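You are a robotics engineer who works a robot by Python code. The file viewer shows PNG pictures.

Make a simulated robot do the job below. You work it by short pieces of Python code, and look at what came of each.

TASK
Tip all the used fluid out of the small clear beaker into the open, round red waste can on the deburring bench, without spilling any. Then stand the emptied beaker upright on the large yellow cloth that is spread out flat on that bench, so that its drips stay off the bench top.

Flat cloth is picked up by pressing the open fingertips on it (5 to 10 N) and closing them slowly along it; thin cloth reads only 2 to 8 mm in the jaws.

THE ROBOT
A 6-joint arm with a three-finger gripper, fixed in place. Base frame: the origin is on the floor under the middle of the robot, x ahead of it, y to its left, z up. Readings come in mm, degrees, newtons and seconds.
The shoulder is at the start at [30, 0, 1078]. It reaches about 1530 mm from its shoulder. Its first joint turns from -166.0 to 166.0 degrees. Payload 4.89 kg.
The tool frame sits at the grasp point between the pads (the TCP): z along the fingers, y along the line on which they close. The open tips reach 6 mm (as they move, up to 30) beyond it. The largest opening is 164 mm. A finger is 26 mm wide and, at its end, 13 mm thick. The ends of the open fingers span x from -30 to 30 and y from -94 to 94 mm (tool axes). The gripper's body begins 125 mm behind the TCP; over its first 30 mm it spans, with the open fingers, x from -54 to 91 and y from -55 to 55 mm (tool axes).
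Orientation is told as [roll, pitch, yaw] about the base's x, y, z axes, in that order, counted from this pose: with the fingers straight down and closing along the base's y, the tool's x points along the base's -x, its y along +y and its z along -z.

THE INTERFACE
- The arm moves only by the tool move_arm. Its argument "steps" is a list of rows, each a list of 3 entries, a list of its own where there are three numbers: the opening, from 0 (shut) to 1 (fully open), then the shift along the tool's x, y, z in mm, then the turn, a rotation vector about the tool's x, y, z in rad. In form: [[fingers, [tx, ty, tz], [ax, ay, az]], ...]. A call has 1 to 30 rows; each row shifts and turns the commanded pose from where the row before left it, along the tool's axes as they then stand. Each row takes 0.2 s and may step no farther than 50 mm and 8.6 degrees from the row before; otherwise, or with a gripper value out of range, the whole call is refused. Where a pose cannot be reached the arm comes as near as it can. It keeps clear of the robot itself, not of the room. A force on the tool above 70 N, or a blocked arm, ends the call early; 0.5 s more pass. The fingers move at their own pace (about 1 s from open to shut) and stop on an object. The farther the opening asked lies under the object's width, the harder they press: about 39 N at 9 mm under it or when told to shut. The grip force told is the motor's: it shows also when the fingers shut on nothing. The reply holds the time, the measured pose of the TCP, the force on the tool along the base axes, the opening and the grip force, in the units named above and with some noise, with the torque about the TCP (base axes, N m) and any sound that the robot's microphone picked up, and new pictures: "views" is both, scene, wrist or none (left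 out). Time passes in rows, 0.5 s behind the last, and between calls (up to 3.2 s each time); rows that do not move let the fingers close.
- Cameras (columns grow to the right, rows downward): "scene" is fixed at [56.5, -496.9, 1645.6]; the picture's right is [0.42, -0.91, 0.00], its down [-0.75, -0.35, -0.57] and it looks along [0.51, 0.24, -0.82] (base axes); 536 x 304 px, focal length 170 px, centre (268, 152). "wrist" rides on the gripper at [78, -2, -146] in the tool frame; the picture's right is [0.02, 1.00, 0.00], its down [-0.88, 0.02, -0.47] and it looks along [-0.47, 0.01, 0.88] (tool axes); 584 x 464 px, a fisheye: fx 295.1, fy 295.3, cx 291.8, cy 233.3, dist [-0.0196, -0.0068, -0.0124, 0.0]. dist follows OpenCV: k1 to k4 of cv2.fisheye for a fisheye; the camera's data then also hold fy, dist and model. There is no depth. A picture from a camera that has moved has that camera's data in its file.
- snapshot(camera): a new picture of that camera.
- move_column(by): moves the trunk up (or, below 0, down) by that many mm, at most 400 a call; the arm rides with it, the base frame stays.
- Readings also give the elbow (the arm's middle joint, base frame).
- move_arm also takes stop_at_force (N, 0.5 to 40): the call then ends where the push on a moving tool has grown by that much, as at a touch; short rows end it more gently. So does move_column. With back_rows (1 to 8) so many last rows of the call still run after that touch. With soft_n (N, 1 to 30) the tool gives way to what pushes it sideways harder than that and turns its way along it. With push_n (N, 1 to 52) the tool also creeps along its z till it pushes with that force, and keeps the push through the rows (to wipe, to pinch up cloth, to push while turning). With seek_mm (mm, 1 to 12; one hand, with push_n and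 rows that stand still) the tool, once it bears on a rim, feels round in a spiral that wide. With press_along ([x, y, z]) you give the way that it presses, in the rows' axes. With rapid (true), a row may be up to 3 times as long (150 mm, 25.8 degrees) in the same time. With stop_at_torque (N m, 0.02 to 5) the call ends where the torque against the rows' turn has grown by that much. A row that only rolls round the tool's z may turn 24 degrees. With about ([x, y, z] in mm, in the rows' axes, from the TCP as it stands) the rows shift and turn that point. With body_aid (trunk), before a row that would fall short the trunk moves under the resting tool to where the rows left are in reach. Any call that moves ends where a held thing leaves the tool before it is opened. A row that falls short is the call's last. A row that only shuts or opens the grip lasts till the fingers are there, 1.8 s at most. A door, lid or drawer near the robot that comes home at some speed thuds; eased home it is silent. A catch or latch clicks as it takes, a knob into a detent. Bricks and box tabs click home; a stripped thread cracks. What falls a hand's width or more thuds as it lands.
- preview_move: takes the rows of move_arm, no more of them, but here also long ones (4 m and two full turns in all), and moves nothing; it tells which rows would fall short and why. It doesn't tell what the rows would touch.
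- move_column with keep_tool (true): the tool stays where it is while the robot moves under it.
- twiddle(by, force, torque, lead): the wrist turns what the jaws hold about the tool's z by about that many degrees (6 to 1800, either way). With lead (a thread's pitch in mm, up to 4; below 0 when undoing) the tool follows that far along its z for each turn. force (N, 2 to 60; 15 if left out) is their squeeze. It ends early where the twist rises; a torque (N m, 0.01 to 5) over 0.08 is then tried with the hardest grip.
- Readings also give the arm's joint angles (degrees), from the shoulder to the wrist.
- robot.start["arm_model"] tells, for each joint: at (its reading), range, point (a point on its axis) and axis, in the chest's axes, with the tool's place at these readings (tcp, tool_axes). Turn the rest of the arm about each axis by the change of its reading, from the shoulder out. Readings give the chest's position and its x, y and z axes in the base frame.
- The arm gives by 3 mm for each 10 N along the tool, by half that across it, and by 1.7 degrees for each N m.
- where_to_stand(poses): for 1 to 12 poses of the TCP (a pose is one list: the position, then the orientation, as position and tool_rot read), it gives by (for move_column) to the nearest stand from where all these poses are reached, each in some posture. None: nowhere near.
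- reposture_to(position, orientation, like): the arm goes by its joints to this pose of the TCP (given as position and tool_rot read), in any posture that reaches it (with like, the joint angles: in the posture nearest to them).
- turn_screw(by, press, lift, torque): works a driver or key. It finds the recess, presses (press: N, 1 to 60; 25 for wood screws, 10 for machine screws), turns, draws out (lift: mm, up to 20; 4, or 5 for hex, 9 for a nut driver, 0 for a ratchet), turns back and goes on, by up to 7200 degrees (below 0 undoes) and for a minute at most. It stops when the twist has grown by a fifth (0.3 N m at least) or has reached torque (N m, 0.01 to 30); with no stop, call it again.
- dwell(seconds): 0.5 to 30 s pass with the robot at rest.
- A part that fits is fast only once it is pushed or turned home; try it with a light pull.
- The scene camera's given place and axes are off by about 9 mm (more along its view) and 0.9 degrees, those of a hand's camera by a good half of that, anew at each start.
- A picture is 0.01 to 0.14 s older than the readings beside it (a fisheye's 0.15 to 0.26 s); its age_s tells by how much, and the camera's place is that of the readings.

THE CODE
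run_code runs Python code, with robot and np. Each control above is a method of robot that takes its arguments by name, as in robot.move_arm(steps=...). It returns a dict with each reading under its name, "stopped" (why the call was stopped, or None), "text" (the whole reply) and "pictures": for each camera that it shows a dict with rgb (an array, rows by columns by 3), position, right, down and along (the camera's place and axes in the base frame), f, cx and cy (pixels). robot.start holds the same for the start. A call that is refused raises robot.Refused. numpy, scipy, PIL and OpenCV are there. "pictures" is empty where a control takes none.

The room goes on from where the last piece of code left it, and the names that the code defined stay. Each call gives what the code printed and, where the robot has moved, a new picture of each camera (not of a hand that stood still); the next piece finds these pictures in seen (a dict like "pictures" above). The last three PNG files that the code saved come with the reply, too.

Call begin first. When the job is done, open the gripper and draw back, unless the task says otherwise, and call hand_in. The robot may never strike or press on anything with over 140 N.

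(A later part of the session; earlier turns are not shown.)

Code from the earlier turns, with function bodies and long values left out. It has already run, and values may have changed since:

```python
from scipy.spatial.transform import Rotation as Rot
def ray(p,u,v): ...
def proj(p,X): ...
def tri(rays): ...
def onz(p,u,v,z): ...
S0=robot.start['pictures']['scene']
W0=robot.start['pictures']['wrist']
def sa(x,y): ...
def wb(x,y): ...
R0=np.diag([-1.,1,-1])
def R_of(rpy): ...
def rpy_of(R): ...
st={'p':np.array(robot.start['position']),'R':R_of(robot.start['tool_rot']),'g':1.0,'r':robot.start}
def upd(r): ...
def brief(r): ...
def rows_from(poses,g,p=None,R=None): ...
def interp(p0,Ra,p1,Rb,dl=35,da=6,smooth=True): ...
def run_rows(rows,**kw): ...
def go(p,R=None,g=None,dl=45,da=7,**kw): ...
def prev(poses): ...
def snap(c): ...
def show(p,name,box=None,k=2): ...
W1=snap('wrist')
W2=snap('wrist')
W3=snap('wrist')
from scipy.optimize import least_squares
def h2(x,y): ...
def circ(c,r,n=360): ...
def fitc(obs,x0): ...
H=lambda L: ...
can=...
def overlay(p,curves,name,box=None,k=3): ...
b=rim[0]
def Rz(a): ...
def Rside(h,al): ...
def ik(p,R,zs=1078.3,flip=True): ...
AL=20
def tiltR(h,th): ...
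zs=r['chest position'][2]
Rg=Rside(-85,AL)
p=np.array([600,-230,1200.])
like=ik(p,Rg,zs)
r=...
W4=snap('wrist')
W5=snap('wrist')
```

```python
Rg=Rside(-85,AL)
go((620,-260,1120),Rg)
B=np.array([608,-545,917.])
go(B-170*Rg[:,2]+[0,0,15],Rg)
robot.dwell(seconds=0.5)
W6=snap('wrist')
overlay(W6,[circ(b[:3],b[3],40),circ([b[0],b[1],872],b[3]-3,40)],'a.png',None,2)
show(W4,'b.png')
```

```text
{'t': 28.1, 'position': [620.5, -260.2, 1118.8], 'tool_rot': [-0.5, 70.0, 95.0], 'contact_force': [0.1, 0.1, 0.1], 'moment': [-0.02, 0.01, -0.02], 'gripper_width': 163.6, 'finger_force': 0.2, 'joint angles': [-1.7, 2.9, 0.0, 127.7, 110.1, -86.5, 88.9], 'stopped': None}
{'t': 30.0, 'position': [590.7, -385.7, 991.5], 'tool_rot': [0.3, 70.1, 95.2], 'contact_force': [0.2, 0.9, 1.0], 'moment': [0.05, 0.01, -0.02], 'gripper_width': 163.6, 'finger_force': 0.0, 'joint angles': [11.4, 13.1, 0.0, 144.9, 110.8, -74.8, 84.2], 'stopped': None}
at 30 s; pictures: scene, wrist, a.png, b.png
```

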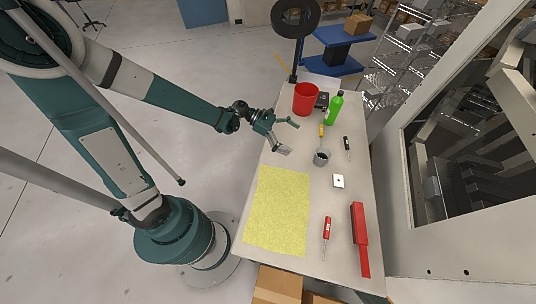

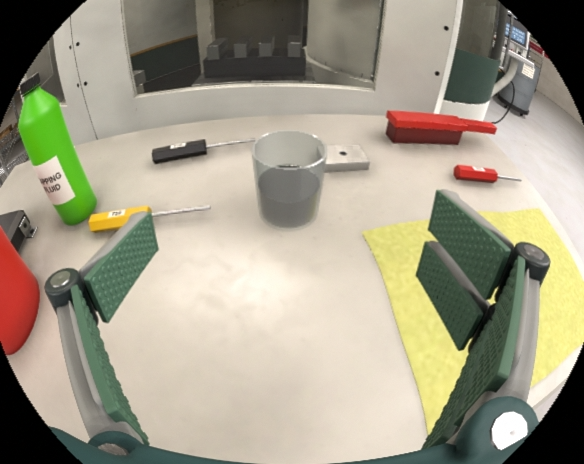

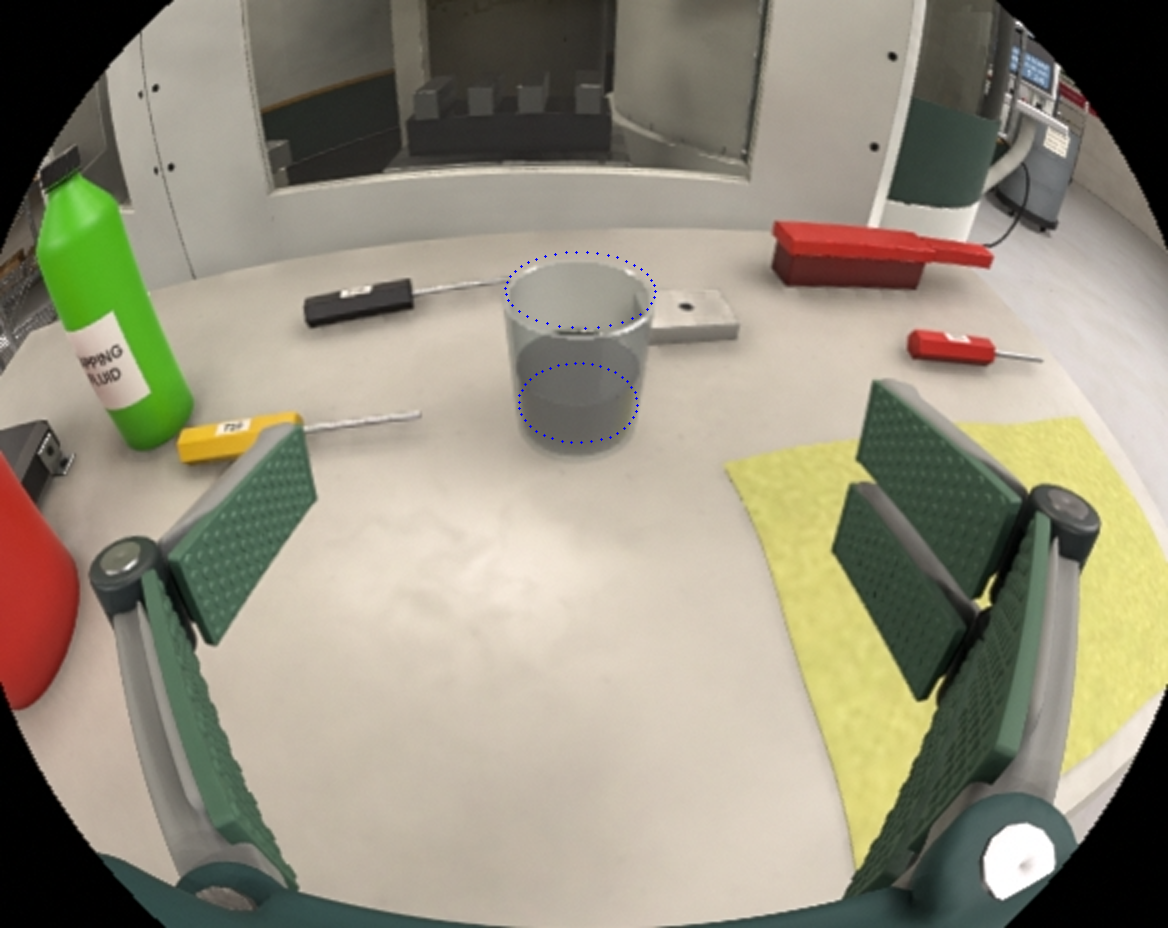

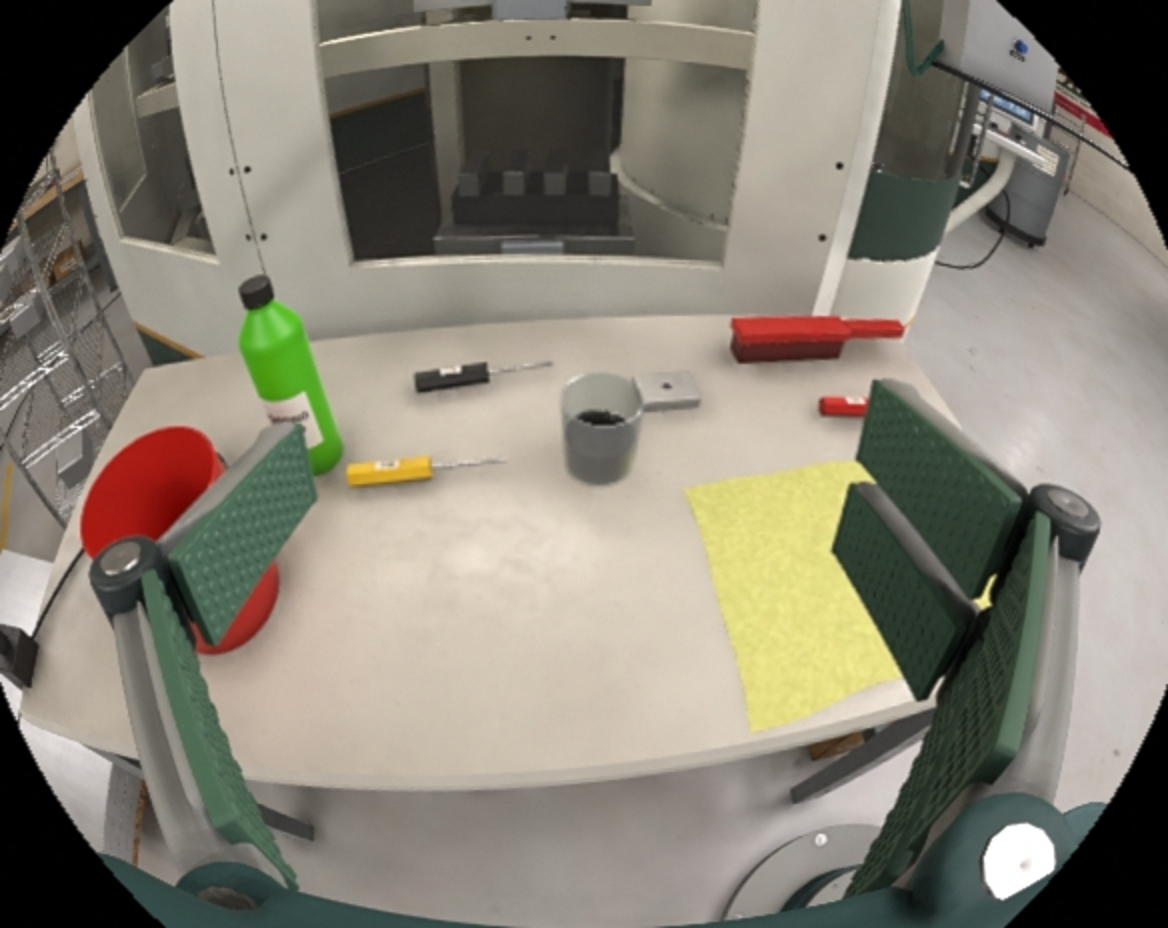

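```python
def corr(p,x):
    A=np.c_[p['right'],p['down'],p['along']]
    A2=A@Rot.from_rotvec(np.radians(x[3:6])).as_matrix()
    q=dict(p);q['position']=np.array(p['position'])+A@x[:3];q['right'],q['down'],q['along']=A2.T
    return q
Ws=[W0,W1,W2,W3,W4,W5,W6]
pts={'c2':[(0,229*2/3,407*2/3),(1,454,215),(2,607,89),(3,555,451),(4,684,490),(6,725,465)],
'c1':[(0,464*2/3,296*2/3),(1,716,163),(2,941,77),(3,954,375),(4,752,730)],
'hole':[(0,84,303.3),(1,314,245),(2,384,121),(3,321,485),(4,667,386),(6,686,307)],
'ytip':[(1,448,394),(2,583,352),(3,542,676),(4,506,460),(6,421,414)],
'btip':[(1,306,375),(2,354,322),(3,331,639),(4,552,364),(5,851,418)],
'yneck':[(1,473,459),(2,610,452),(3,567,732),(4,432,467),(5,770,516)],
'bneck':[(1,336,435),(2,398,416),(3,380,703),(4,489,372),(5,798,417),(6,413,293)],
'corner':[(1,413,744),(2,478,809),(4,147,368),(5,353,341)]}
circs={'rim':[(2,[(481,226),(556,155),(630,226),(556,297)]),(3,[(429,657),(497,616),(570,668),(505,710),(450,692)]),(1,[(367,325),(408,368),(455,320)]),(6,[(503,300),(578,260),(654,298),(580,338)]),(4,[(561,396),(602,373),(643,396)])],
'can':[(2,[(741,768),(785,799),(914,718),(880,696),(800,711)]),(1,[(568,680),(636,635),(705,670),(636,720)]),(5,[(401,540),(525,444),(636,535),(520,632)]),(4,[(82,520),(180,427),(120,452)])],
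'base':[(6,[(576,459),(540,449),(612,450)]),(3,[(512,526),(480,536),(548,538)]),(4,[(598,485)])]}
names=list(pts)
X0=[tri([ray(Ws[i],*h2(u,v)) for i,u,v in pts[n]])[0] for n in names]
x0=np.r_[np.zeros(6),np.ravel(X0),608,-548,954,39,965,-332,1026,72,870,36]
def res(x):
    C=[corr(w,x[:6]) for w in Ws];out=[]
    for k,n in enumerate(names):
        for i,u,v in pts[n]: out+=list((proj(C[i],x[6+3*k:9+3*k])[0]-h2(u,v))*(0.3 if i==0 else 1))
    y=x[6+3*len(names):]
    cc={'rim':y[:4],'can':y[4:8],'base':np.r_[y[:2],y[8:10]]}
    for n in circs:
        for i,L in circs[n]:
            P=proj(C[i],circ(cc[n][:3],cc[n][3],720))
            for u,v in L:
                q=np.array(h2(u,v));j=np.argmin(np.linalg.norm(P-q,axis=1));t=P[(j+1)%720]-P[j-1];t/=np.linalg.norm(t)
                out.append(t[0]*(q-P[j])[1]-t[1]*(q-P[j])[0])
    out+=list(x[:3]/5*0.7)+list(x[3:6]/0.5*0.7)+[(y[8]-(x[8]-1.5))/2]
    return np.array(out)
s=least_squares(res,x0,loss='soft_l1');x=s.x;CX=x[:6]
print('rms',np.std(s.fun),'cam',CX.round(2))
for k,n in enumerate(names): print(n,x[6+3*k:9+3*k].round(1))
y=x[6+3*len(names):];print(y.round(1))
overlay(corr(W6,CX),[circ(y[:3],y[3],40),circ([y[0],y[1],y[8]],y[9],40)],'a.png',(220,110,360,250),6)
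overlay(corr(W5,CX),[circ(y[4:7],y[7],40)],'b.png',(180,200,340,370),5)
```

```text
rms 1.0325449754820464 cam [ 2.02 -1.88 -2.81  0.28  0.42  0.3 ]
c2 [ 512.9 -513.3  867.4]
c1 [ 454.6 -260.8  867.3]
hole [ 531.3 -659.2  881.7]
ytip [ 697.4 -525.7  877.4]
btip [ 672.4 -689.9  876.1]
yneck [ 772.2 -505.7  878. ]
bneck [ 744.6 -662.8  879.3]
corner [1341.2 -668.   863.4]
[ 603.  -542.5  955.7   39.2  960.9 -325.  1026.6   74.5  866.2   34. ]
at 30 s; pictures: a.png, b.png
```

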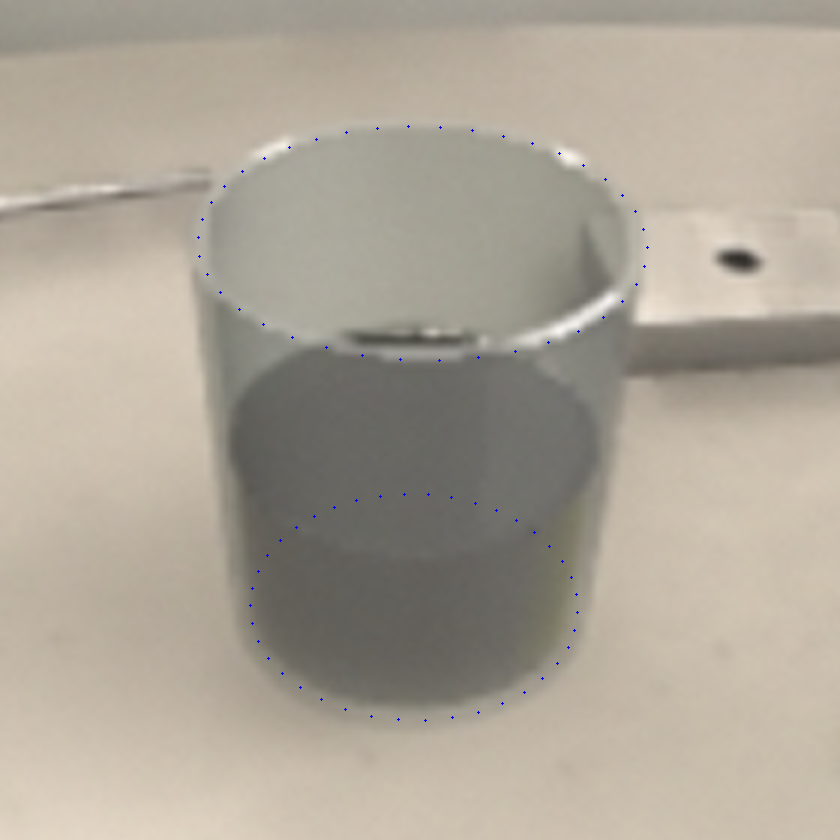

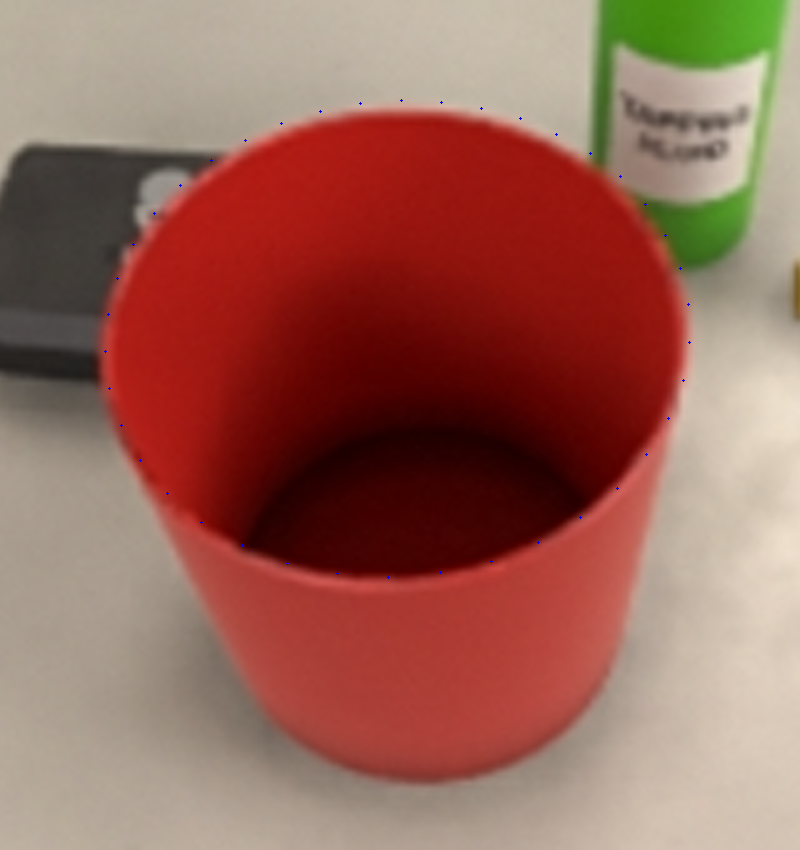

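```python
B=np.array([603,-542.5,914.]); CAN=np.array([961,-323.5,1026.])
go(B-75*Rg[:,2],Rg,g=0.8)
r=robot.dwell(seconds=0.5);upd(r)
W7=corr(snap('wrist'),CX)
overlay(W7,[circ(y[:3],y[3],40),circ([y[0],y[1],y[8]],y[9],40)],'a.png',None,2)
r=go(B,Rg,dl=15,stop_at_force=6)
r=robot.dwell(seconds=0.5);upd(r);brief(r)
W8=corr(snap('wrist'),CX)
overlay(W8,[circ(y[:3],y[3],40),circ([y[0],y[1],y[8]],y[9],40)],'b.png',None,2)
```

```text
{'t': 31.7, 'position': [596.8, -471.4, 939.6], 'tool_rot': [0.3, 69.9, 95.2], 'contact_force': [-0.2, 0.8, 0.2], 'moment': [0.02, 0.02, -0.02], 'gripper_width': 130.9, 'finger_force': 0.0, 'joint angles': [19.6, 20.6, 0.0, 150.6, 111.9, -67.2, 81.1], 'stopped': None}
{'t': 36.8, 'position': [604.5, -542.8, 913.3], 'tool_rot': [0.4, 69.8, 95.2], 'contact_force': [-0.7, -0.3, -0.7], 'moment': [-0.03, -0.01, 0.01], 'gripper_width': 130.9, 'finger_force': 0.1, 'joint angles': [25.7, 25.4, 0.0, 151.9, 113.1, -61.6, 78.4], 'stopped': None}
{'t': 37.3, 'position': [604.4, -542.9, 913.3], 'tool_rot': [0.3, 69.8, 95.1], 'contact_force': [-0.1, 1.2, -0.2], 'moment': [0.01, 0.01, 0.0], 'gripper_width': 130.9, 'finger_force': 0.0, 'joint angles': [25.8, 25.4, 0.0, 151.9, 113.1, -61.5, 78.4], 'stopped': None}
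at 37 s; pictures: scene, wrist, a.png, b.png
```

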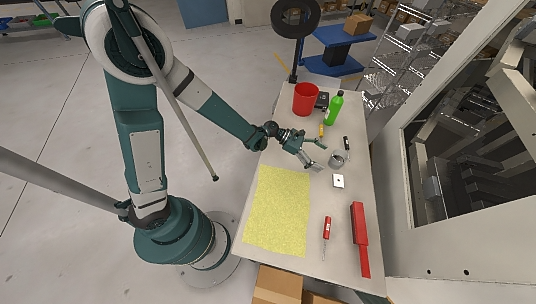

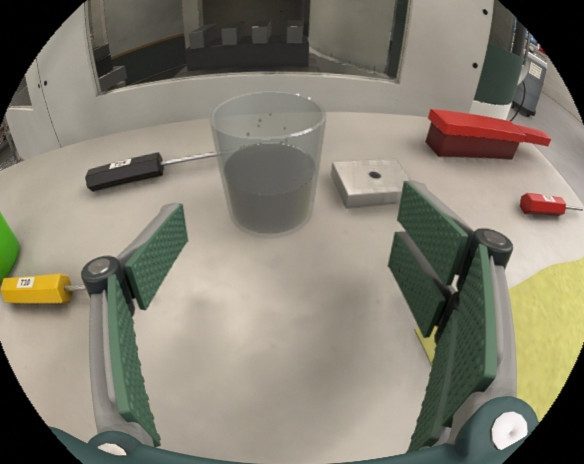

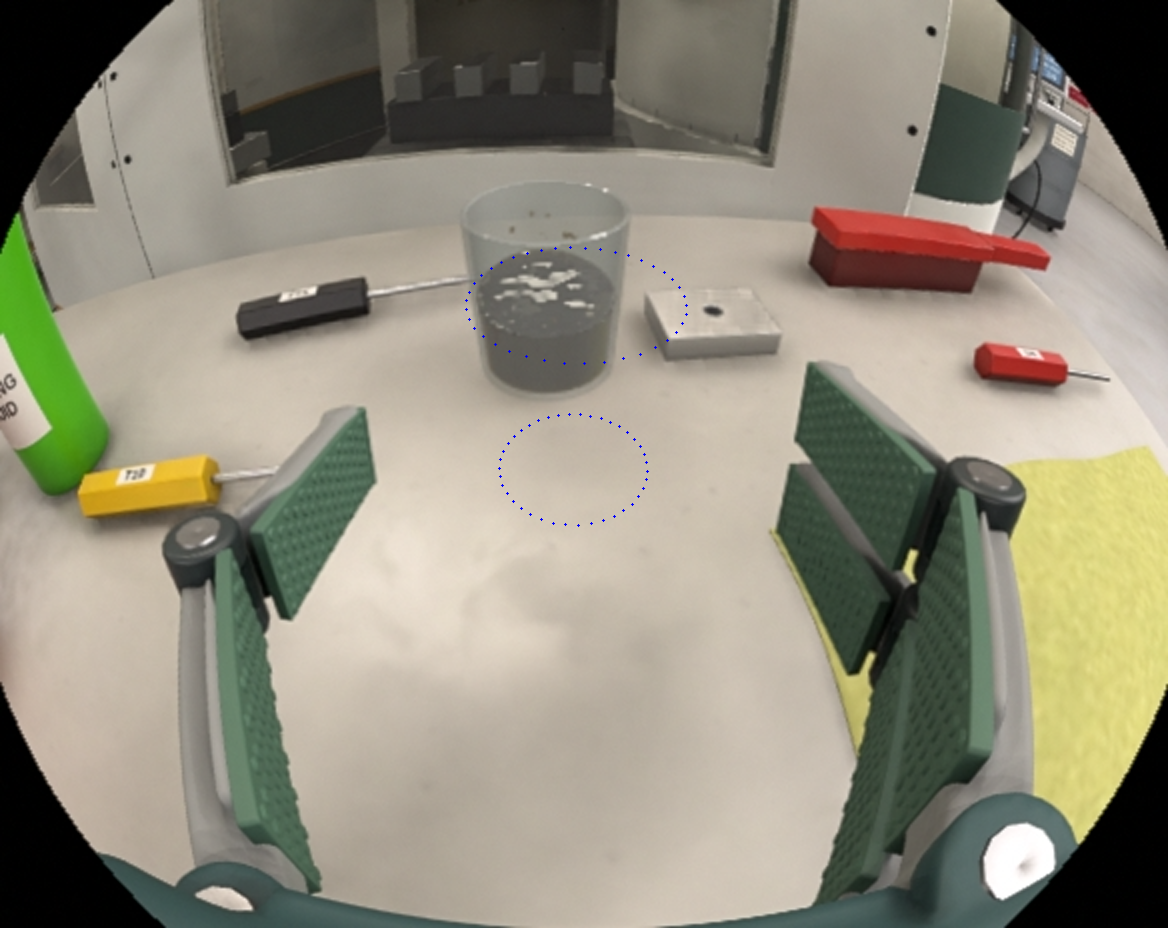

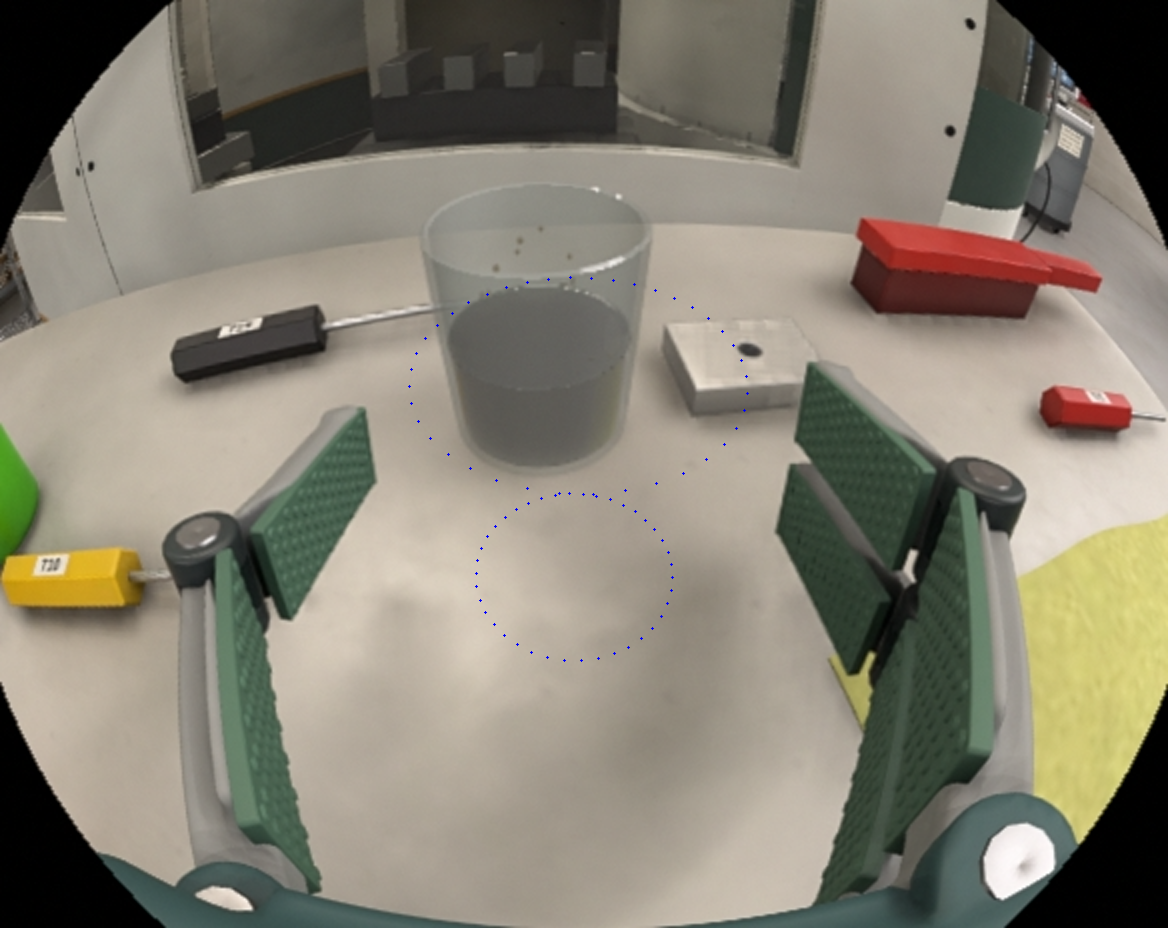

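```python
r=robot.dwell(seconds=2);upd(r);print(r['text'])
W9=corr(snap('wrist'),CX);S9=snap('scene')
show(S9,'a.png',(280,110,380,210),9)
def fitbeaker(p,rimpts,basepts,x0):
    def res(x):
        out=[]
        for L,z,rr in((rimpts,955.7,39.2),(basepts,866.2,34.5)):
            P=proj(p,circ([x[0],x[1],z],rr,720))
            for u,v in L:
                q=np.array(h2(u,v));j=np.argmin(np.linalg.norm(P-q,axis=1));t=P[(j+1)%720]-P[j-1];t/=np.linalg.norm(t)
                out.append(t[0]*(q-P[j])[1]-t[1]*(q-P[j])[0])
        return out
    s=least_squares(res,x0);return s.x,np.round(s.fun,1)
print(fitbeaker(W7,[(461,218),(545,181),(631,213),(545,249)],[(547,397)],[630,-625]))
bb,e=fitbeaker(W8,[(421,240),(537,183),(652,232),(540,281)],[(540,475)],[630,-625]);print(bb,e)
overlay(W9,[circ([*bb,955.7],39.2,40),circ([*bb,866.2],34.5,40)],'b.png',(130,60,440,400),3.5)
```

```text
t: 39.3
position: [604.4, -542.9, 913.3]
tool_rot: [0.3, 69.8, 95.1]
contact_force: [0.2, 0.3, 0.2]
mean force: [0.02, -0.18, 0.11]
moment: [0.0, 0.0, -0.01]
gripper_width: 130.9
finger_force: 0.0
joint angles: [25.7, 25.4, 0.0, 151.9, 113.1, -61.5, 78.4]
elbow: [260.2, -109.2, 1500.9]
trunk travel left (down, up): [-10.0, 380.0]
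chest position: [-0.0, -0.5, 963.4]
chest axes: [[1.0, 0.0, 0.0], [0.0, 1.0, 0.0], [0.0, 0.0, 1.0]]
(array([ 624.63057484, -620.19227152]), array([ 0.5,  0.4,  0.5,  1.5, -1.2]))
[ 624.35780654 -617.93932515] [-0.5  0.1 -0.6  1.  -0.5]
at 39 s; pictures: scene, wrist, a.png, b.png
```

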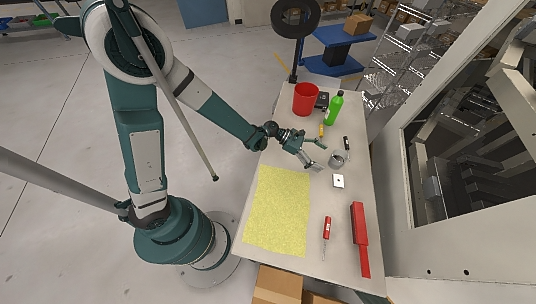

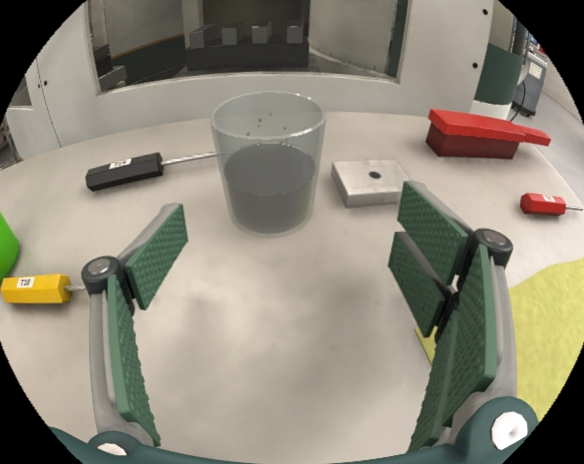

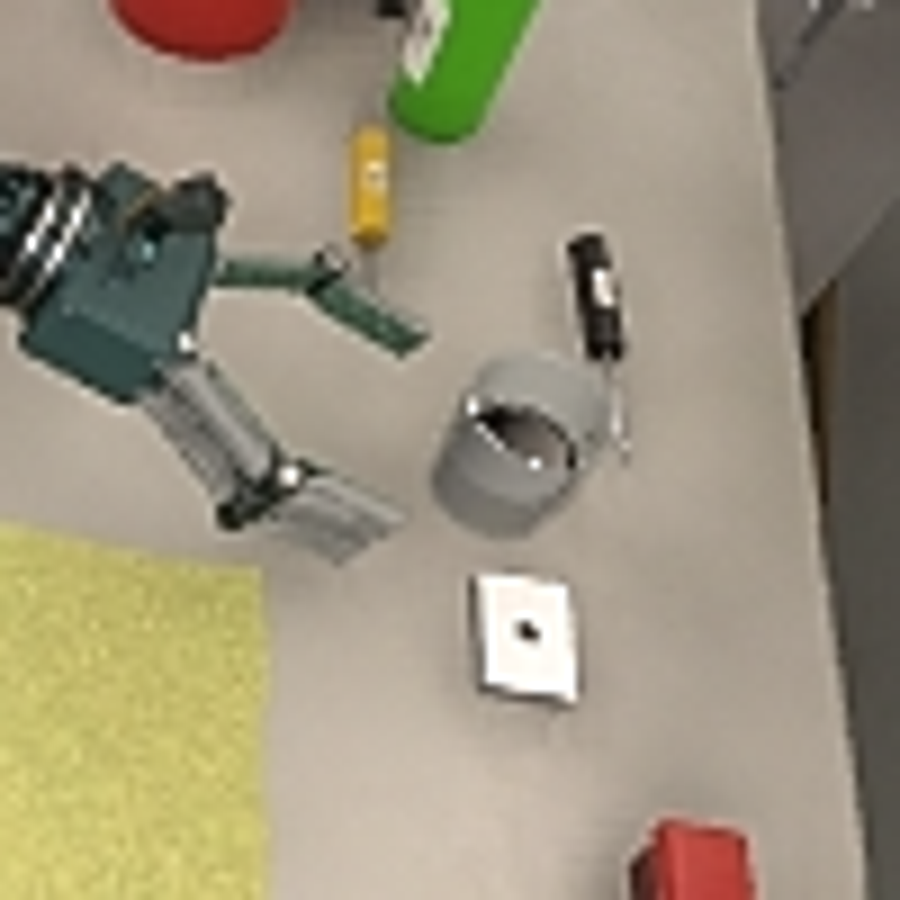

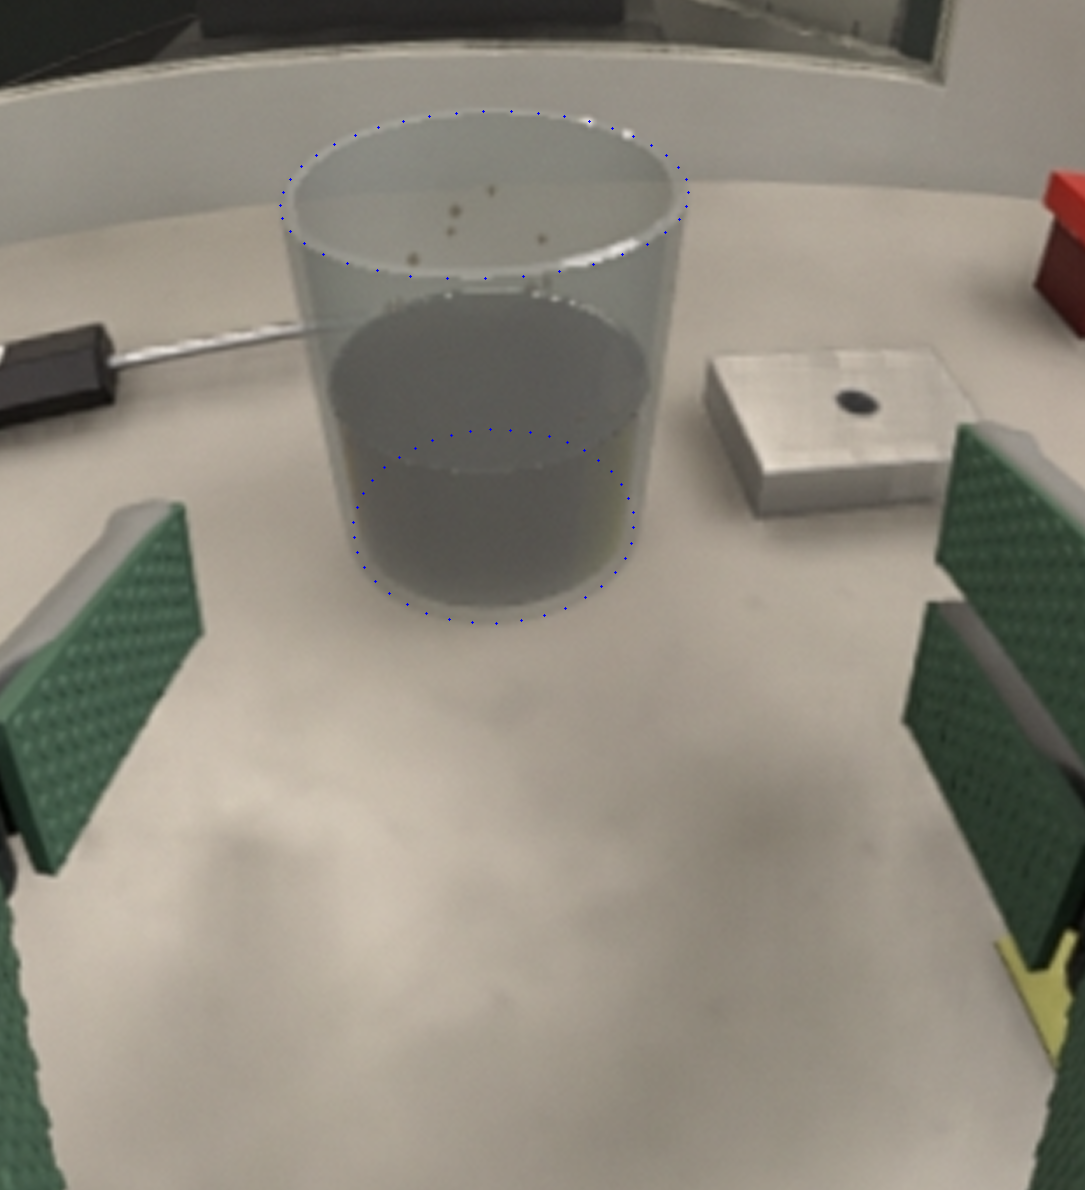

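```python
for q in [(663,323),(697,393),(793,319)]: print(onz(W8,*h2(*q),881.7).round(1))
Rg=Rside(-80,AL)
B=np.array([624.4,-617.5,916.5])
go(B-62*Rg[:,2],Rg,g=0.63,dl=20)
r=robot.dwell(seconds=0.7);upd(r);brief(r)
W10=corr(snap('wrist'),CX)
overlay(W10,[circ([*bb,955.7],39.2,40),circ([*bb,866.2],34.5,40)],'b.png',None,2)
```

```text
[ 573.1 -672.4  881.7]
[ 559.6 -622.5  881.7]
[ 504.3 -689.8  881.7]
{'t': 40.2, 'position': [615.5, -561.1, 939.3], 'tool_rot': [0.2, 70.1, 99.9], 'contact_force': [0.1, -0.5, -0.7], 'moment': [-0.01, 0.01, 0.02], 'gripper_width': 102.7, 'finger_force': 0.1, 'joint angles': [28.0, 22.7, 0.0, 149.3, 114.7, -54.8, 75.1], 'stopped': None}
{'t': 40.9, 'position': [615.4, -561.2, 938.9], 'tool_rot': [-0.1, 70.4, 99.8], 'contact_force': [-0.2, 0.0, -0.4], 'moment': [0.03, 0.03, 0.03], 'gripper_width': 102.7, 'finger_force': 0.0, 'joint angles': [28.0, 22.9, 0.0, 149.6, 114.3, -54.6, 75.4], 'stopped': None}
at 41 s; pictures: scene, wrist, b.png
```

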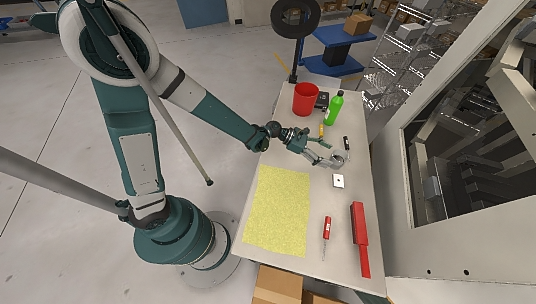

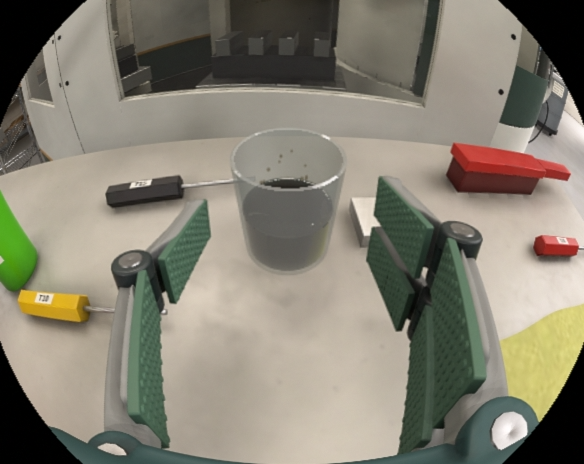

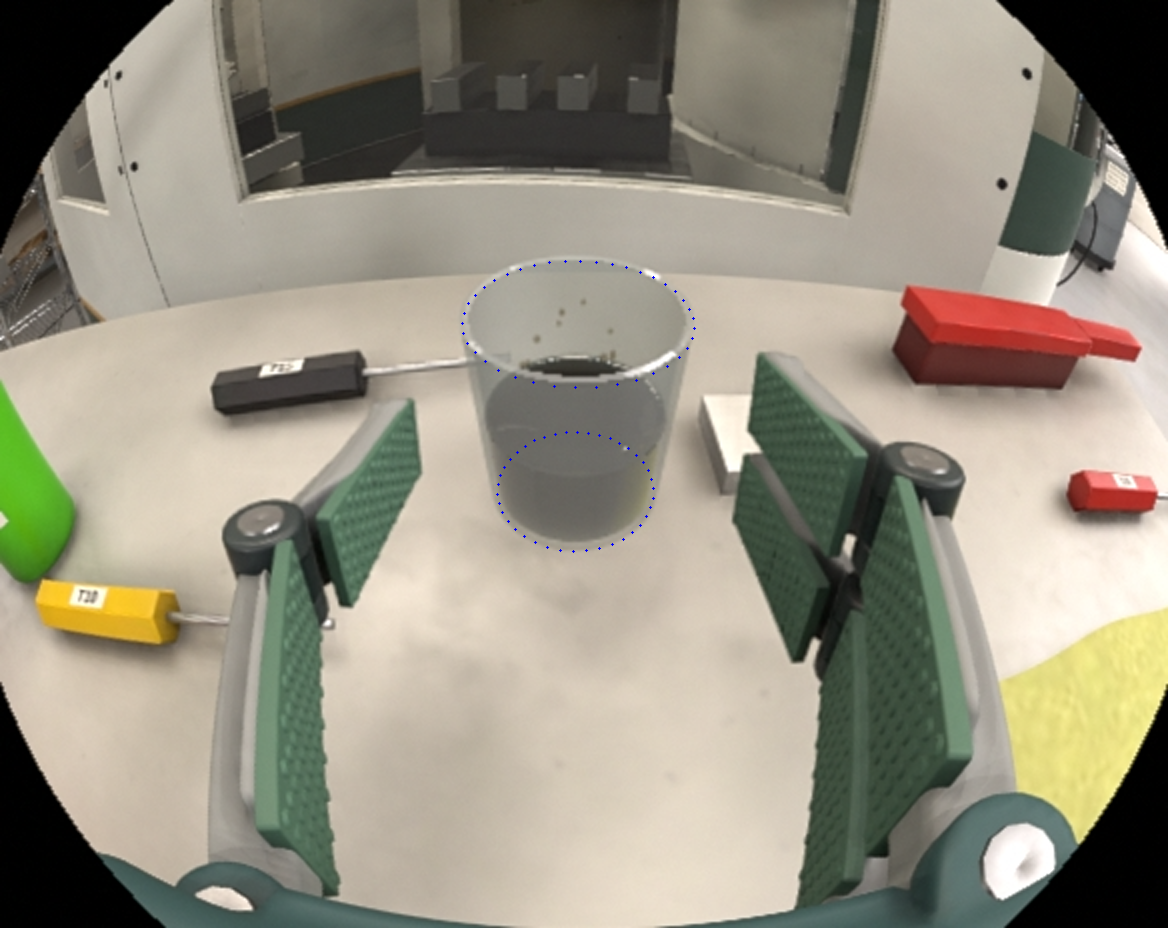

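```python
B=np.array([624.8,-618.5,918.5])
r=go(B,Rg,g=0.58,dl=15,stop_at_force=5)
r=robot.dwell(seconds=0.5);upd(r);brief(r)
W11=corr(snap('wrist'),CX)
overlay(W11,[circ([*bb,955.7],39.2,40),circ([*bb,866.2],34.5,40)],'b.png',None,2)
```

```text
{'t': 44.0, 'position': [625.2, -616.4, 916.5], 'tool_rot': [-1.0, 70.1, 99.7], 'contact_force': [0.3, 1.2, -0.1], 'moment': [0.01, -0.01, 0.02], 'gripper_width': 94.5, 'finger_force': 0.1, 'joint angles': [32.3, 27.0, 0.0, 150.0, 116.3, -50.3, 72.8], 'stopped': None}
{'t': 44.5, 'position': [625.2, -616.4, 916.7], 'tool_rot': [-1.0, 70.1, 99.7], 'contact_force': [-0.1, -0.5, -0.3], 'moment': [0.0, 0.01, 0.01], 'gripper_width': 94.5, 'finger_force': 0.1, 'joint angles': [32.3, 27.0, 0.0, 150.0, 116.3, -50.3, 72.8], 'stopped': None}
at 44 s; pictures: scene, wrist, b.png
```

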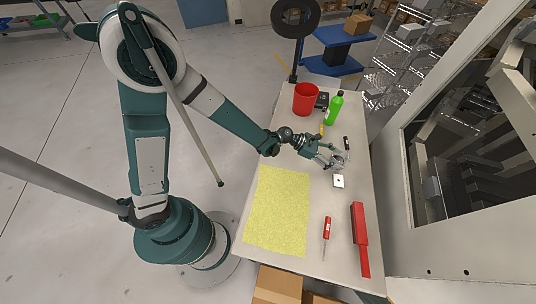

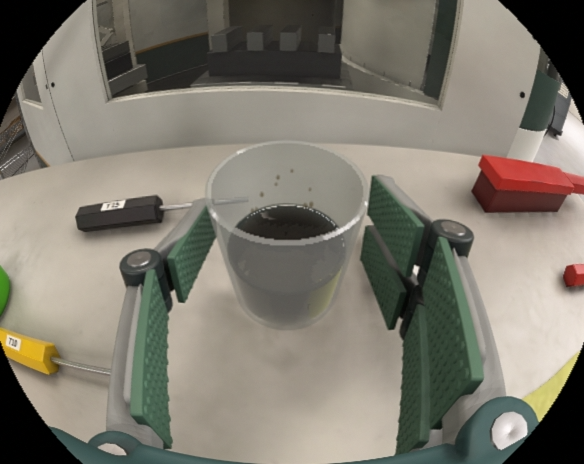

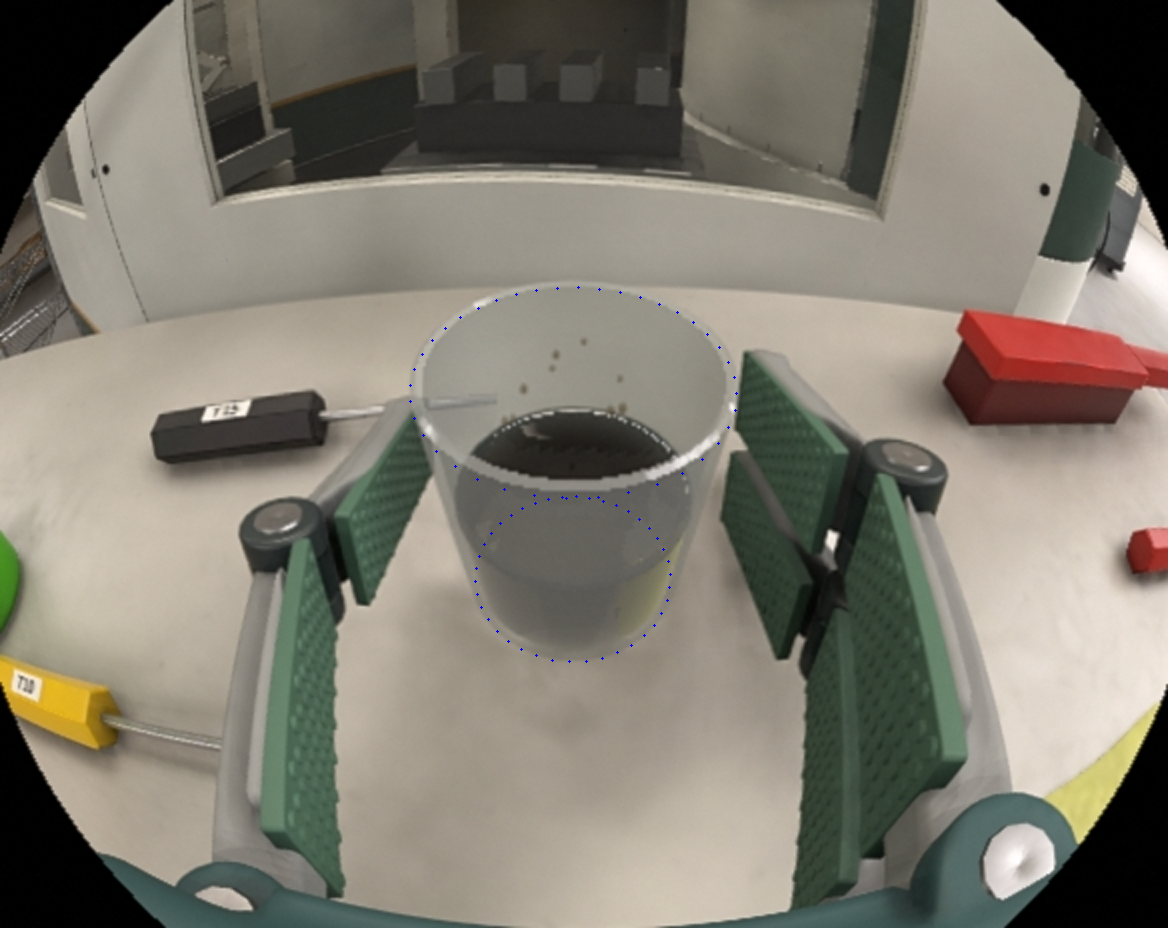

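```python
Z=[0,0,0]
r=run_rows([[0.58,[0.5,0,1.5],Z],[0.58,[0.5,0,1.5],Z],[0.54,Z,Z],[0.51,Z,Z],[0.48,Z,Z],[0.455,Z,Z],[0.43,Z,Z],[0.43,Z,Z],[0.43,Z,Z],[0.43,Z,Z]]);brief(r);st['g']=0.43
```

```text
{'t': 47.3, 'position': [624.8, -620.6, 915.5], 'tool_rot': [-1.1, 70.1, 99.6], 'contact_force': [0.5, 0.7, 0.7], 'moment': [0.02, -0.02, 0.02], 'gripper_width': 76.0, 'finger_force': 18.3, 'joint angles': [32.5, 27.1, 0.0, 149.9, 116.4, -50.0, 72.7], 'stopped': None}
at 47 s; pictures: scene, wrist
```

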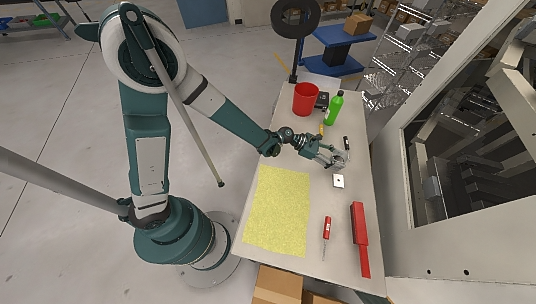

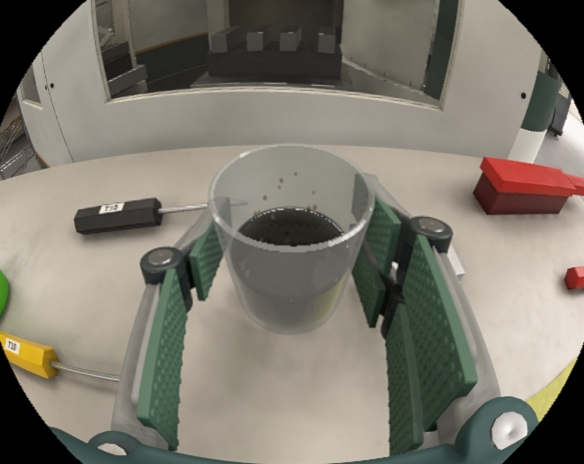

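```python
W12=corr(snap('wrist'),CX)
bb2,e=fitbeaker(W12,[(419,392),(585,287),(751,400),(585,503)],[(583,667)],[625,-620]);print(bb2,e)
pG,RG=st['p'].copy(),st['R'].copy()
go(pG+[0,0,25],RG,dl=6)
r=robot.dwell(seconds=2);upd(r);print(r['mean force'],r['moment'],r['gripper_width'])
go(pG+[0,10,130],RG,dl=14)
r=robot.dwell(seconds=3);upd(r);print(r['mean force'],r['moment'],r['gripper_width'])
rimT=RG.T@(np.array([*bb2,955.7])-pG); axT=RG.T@np.array([0,0,1.]);print(rimT,axT)
def beaker_curves(p,R):
    c=p+R@rimT;a=R@axT;u=np.cross(a,R[:,2]);u/=np.linalg.norm(u);v=np.cross(a,u)
    t=np.linspace(0,2*np.pi,48,endpoint=False)[:,None]
    return [c+39.2*(np.cos(t)*u+np.sin(t)*v),c-89.5*a+35*(np.cos(t)*u+np.sin(t)*v)]
W13=corr(snap('wrist'),CX)
overlay(W13,beaker_curves(st['p'],st['R']),'b.png',None,2)
```

```text
[ 620.92556319 -618.99561988] [ 0.   0.4  0.  -0.2  0.5]
{'t': 48.9, 'position': [625.9, -620.1, 941.7], 'tool_rot': [-1.0, 69.9, 99.5], 'contact_force': [-0.2, 0.3, -1.7], 'moment': [0.04, 0.02, -0.02], 'gripper_width': 76.0, 'finger_force': 18.1, 'joint angles': [32.4, 24.6, 0.0, 147.0, 116.6, -50.2, 72.6], 'stopped': None}
[0.0, 0.07, -2.28] [0.0, 0.0, -0.03] 76.0
{'t': 53.8, 'position': [623.9, -611.3, 1045.3], 'tool_rot': [-1.0, 69.9, 99.5], 'contact_force': [0.8, 0.8, -0.7], 'moment': [0.03, 0.03, 0.01], 'gripper_width': 76.0, 'finger_force': 18.5, 'joint angles': [31.8, 15.0, 0.0, 135.2, 116.3, -50.8, 73.0], 'stopped': None}
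[0.09, -0.05, -1.78] [-0.01, -0.01, 0.01] 76.0
[ 37.04120093   3.24906185 -15.8435579 ] [ 0.94028813 -0.00653442 -0.34031682]
at 57 s; pictures: scene, wrist, b.png
```

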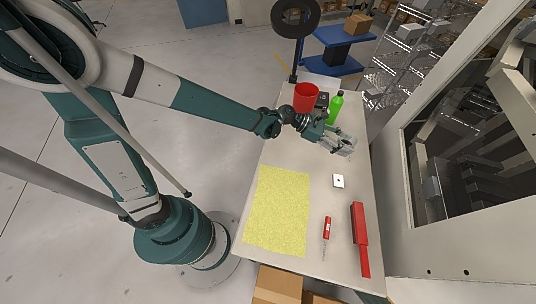

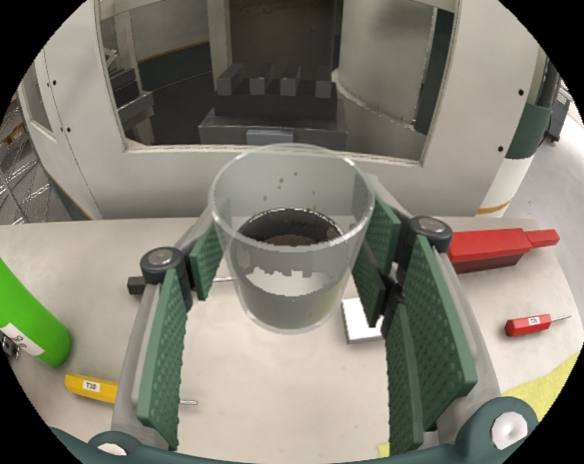

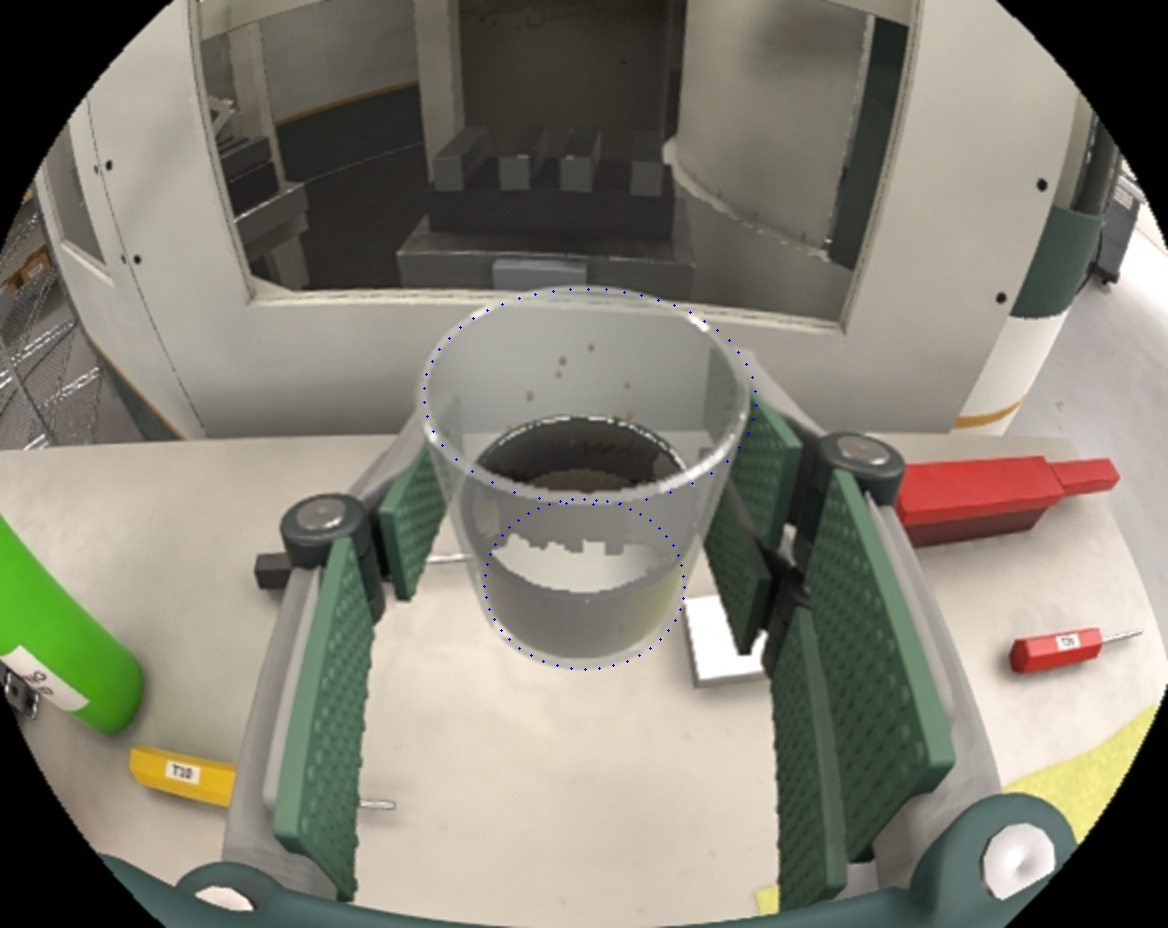

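```python
HP=-75
hv=np.array([np.cos(np.radians(HP)),np.sin(np.radians(HP)),0]);Lv=np.cross([0,0,1],hv)
Rup=Rz(HP-np.degrees(np.arctan2(RG[1,2],RG[0,2])))@RG
lipT=rimT+38*(Rup.T@Lv);print(lipT,Lv)
def boxpts(x,y,z,d=6):
    g=np.meshgrid(*[np.linspace(a,b,max(2,int((b-a)/d)+1)) for a,b in(x,y,z)]);return np.c_[g[0].ravel(),g[1].ravel(),g[2].ravel()]
ring=beaker_curves(np.zeros(3),np.eye(3))
bk=np.vstack([ring[0]*(1-t)+ring[1]*t for t in np.linspace(0,1,12)])
hand=np.vstack([boxpts((-14,14),(-54,-38),(-35,28)),boxpts((-22,22),(-70,-38),(-125,-30)),boxpts((-32,32),(38,54),(-35,28)),boxpts((-38,38),(38,70),(-125,-30)),boxpts((-56,60),(-58,58),(-300,-125),10),boxpts((60,105),(-30,30),(-175,-120),10)])
allp=np.vstack([bk,hand])
def clear(p,R):
    P=p+allp@R.T;dr=np.maximum(np.hypot(P[:,0]-CAN[0],P[:,1]-CAN[1])-76,0);dz=np.maximum(P[:,2]-CAN[2],0)
    return np.hypot(dr,dz).min()
def pourpose(th):
    R=tiltR(HP,th)@Rup
    d=np.interp(th,[0,45,90,130],[-10,-10,-8,0]);hgt=np.interp(th,[0,20,40,50,60,70,80,90,110,135],[112,106,88,77,65,54,48,42,36,34])
    return CAN+d*Lv+[0,0,hgt]-R@lipT,R
for th in range(0,136,10):
    p,R=pourpose(th);print(th,p.round(0),round(clear(p,R),1),ik(p,R,963.4))
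p0,_=pourpose(0)
prev([((720,-400,1130),Rup),(p0+[0,0,15],Rup)]+[pourpose(t) for t in (0,30,60,90,110,130)])
go((720,-400,1130),Rup,dl=22)
go(p0+[0,0,15],Rup,dl=20)
r=robot.dwell(seconds=2);upd(r);print(r['mean force'])
W14=corr(snap('wrist'),CX)
overlay(W14,beaker_curves(st['p'],st['R'])+[circ(CAN,74.5,60)],'b.png',None,2)
```

```text
[ 36.77713098 -34.7500206  -15.8435579 ] [ 0.96592583  0.25881905 -0.        ]
0 [ 919. -337. 1098.] 22.5 [  4.7  26.    0.  122.9 111.  -71.5  83.4]
10 [ 912. -339. 1101.] 21.4 [  4.5  26.7   0.  122.2 110.3 -75.1  74.3]
20 [ 907. -340. 1106.] 22.9 [  4.2  27.7   0.  121.7 109.  -78.5  65.3]
30 [ 904. -341. 1105.] 21.0 [  3.9  29.    0.  121.9 107.3 -81.7  56.3]
40 [ 901. -342. 1105.] 21.4 [  3.7  30.5   0.  122.2 105.2 -84.6  47.2]
50 [ 901. -342. 1104.] 17.4 [  3.4  32.1   0.  122.8 102.7 -87.1  38. ]
60 [ 902. -342. 1101.] 9.0 [  3.2  33.9   0.  123.7  99.8 -89.2  28.8]
70 [ 905. -341. 1099.] 3.3 [  3.   35.7   0.  124.7  96.7 -90.8  19.4]
80 [ 909. -340. 1101.] 4.2 [  2.8  37.2   0.  125.4  93.4 -91.8   9.9]
90 [ 915. -338. 1102.] 6.3 [  2.7  38.7   0.  126.3  90.  -92.2   0.4]
100 [ 923. -336. 1106.] 2.4 [  2.5  40.    0.  127.   86.6 -92.1  -9.1]
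110 [ 933. -333. 1108.] 0.0 [  2.4  41.2   0.  127.8  83.3 -91.3 -18.7]
120 [ 943. -331. 1111.] 0.0 [  2.4  42.2   0.  128.6  80.2 -90.  -28.1]
130 [ 953. -328. 1113.] 0.5 [  2.4  43.1   0.  129.6  77.4 -88.2 -37.5]
every row is in reach
{'t': 60.5, 'position': [719.9, -399.3, 1129.9], 'tool_rot': [-0.9, 70.4, 103.9], 'contact_force': [0.2, -0.7, -1.8], 'moment': [-0.02, 0.03, -0.06], 'gripper_width': 76.0, 'finger_force': 18.2, 'joint angles': [11.7, 8.5, 0.0, 125.8, 111.7, -65.2, 80.9], 'stopped': None}
{'t': 64.0, 'position': [919.5, -337.2, 1113.2], 'tool_rot': [-1.8, 69.9, 103.6], 'contact_force': [-0.4, 1.0, -2.1], 'moment': [0.0, -0.02, -0.04], 'gripper_width': 76.0, 'finger_force': 18.2, 'joint angles': [4.8, 25.0, 0.0, 121.4, 111.4, -71.0, 83.4], 'stopped': None}
[0.06, 0.21, -1.95]
at 66 s; pictures: scene, wrist, b.png
```

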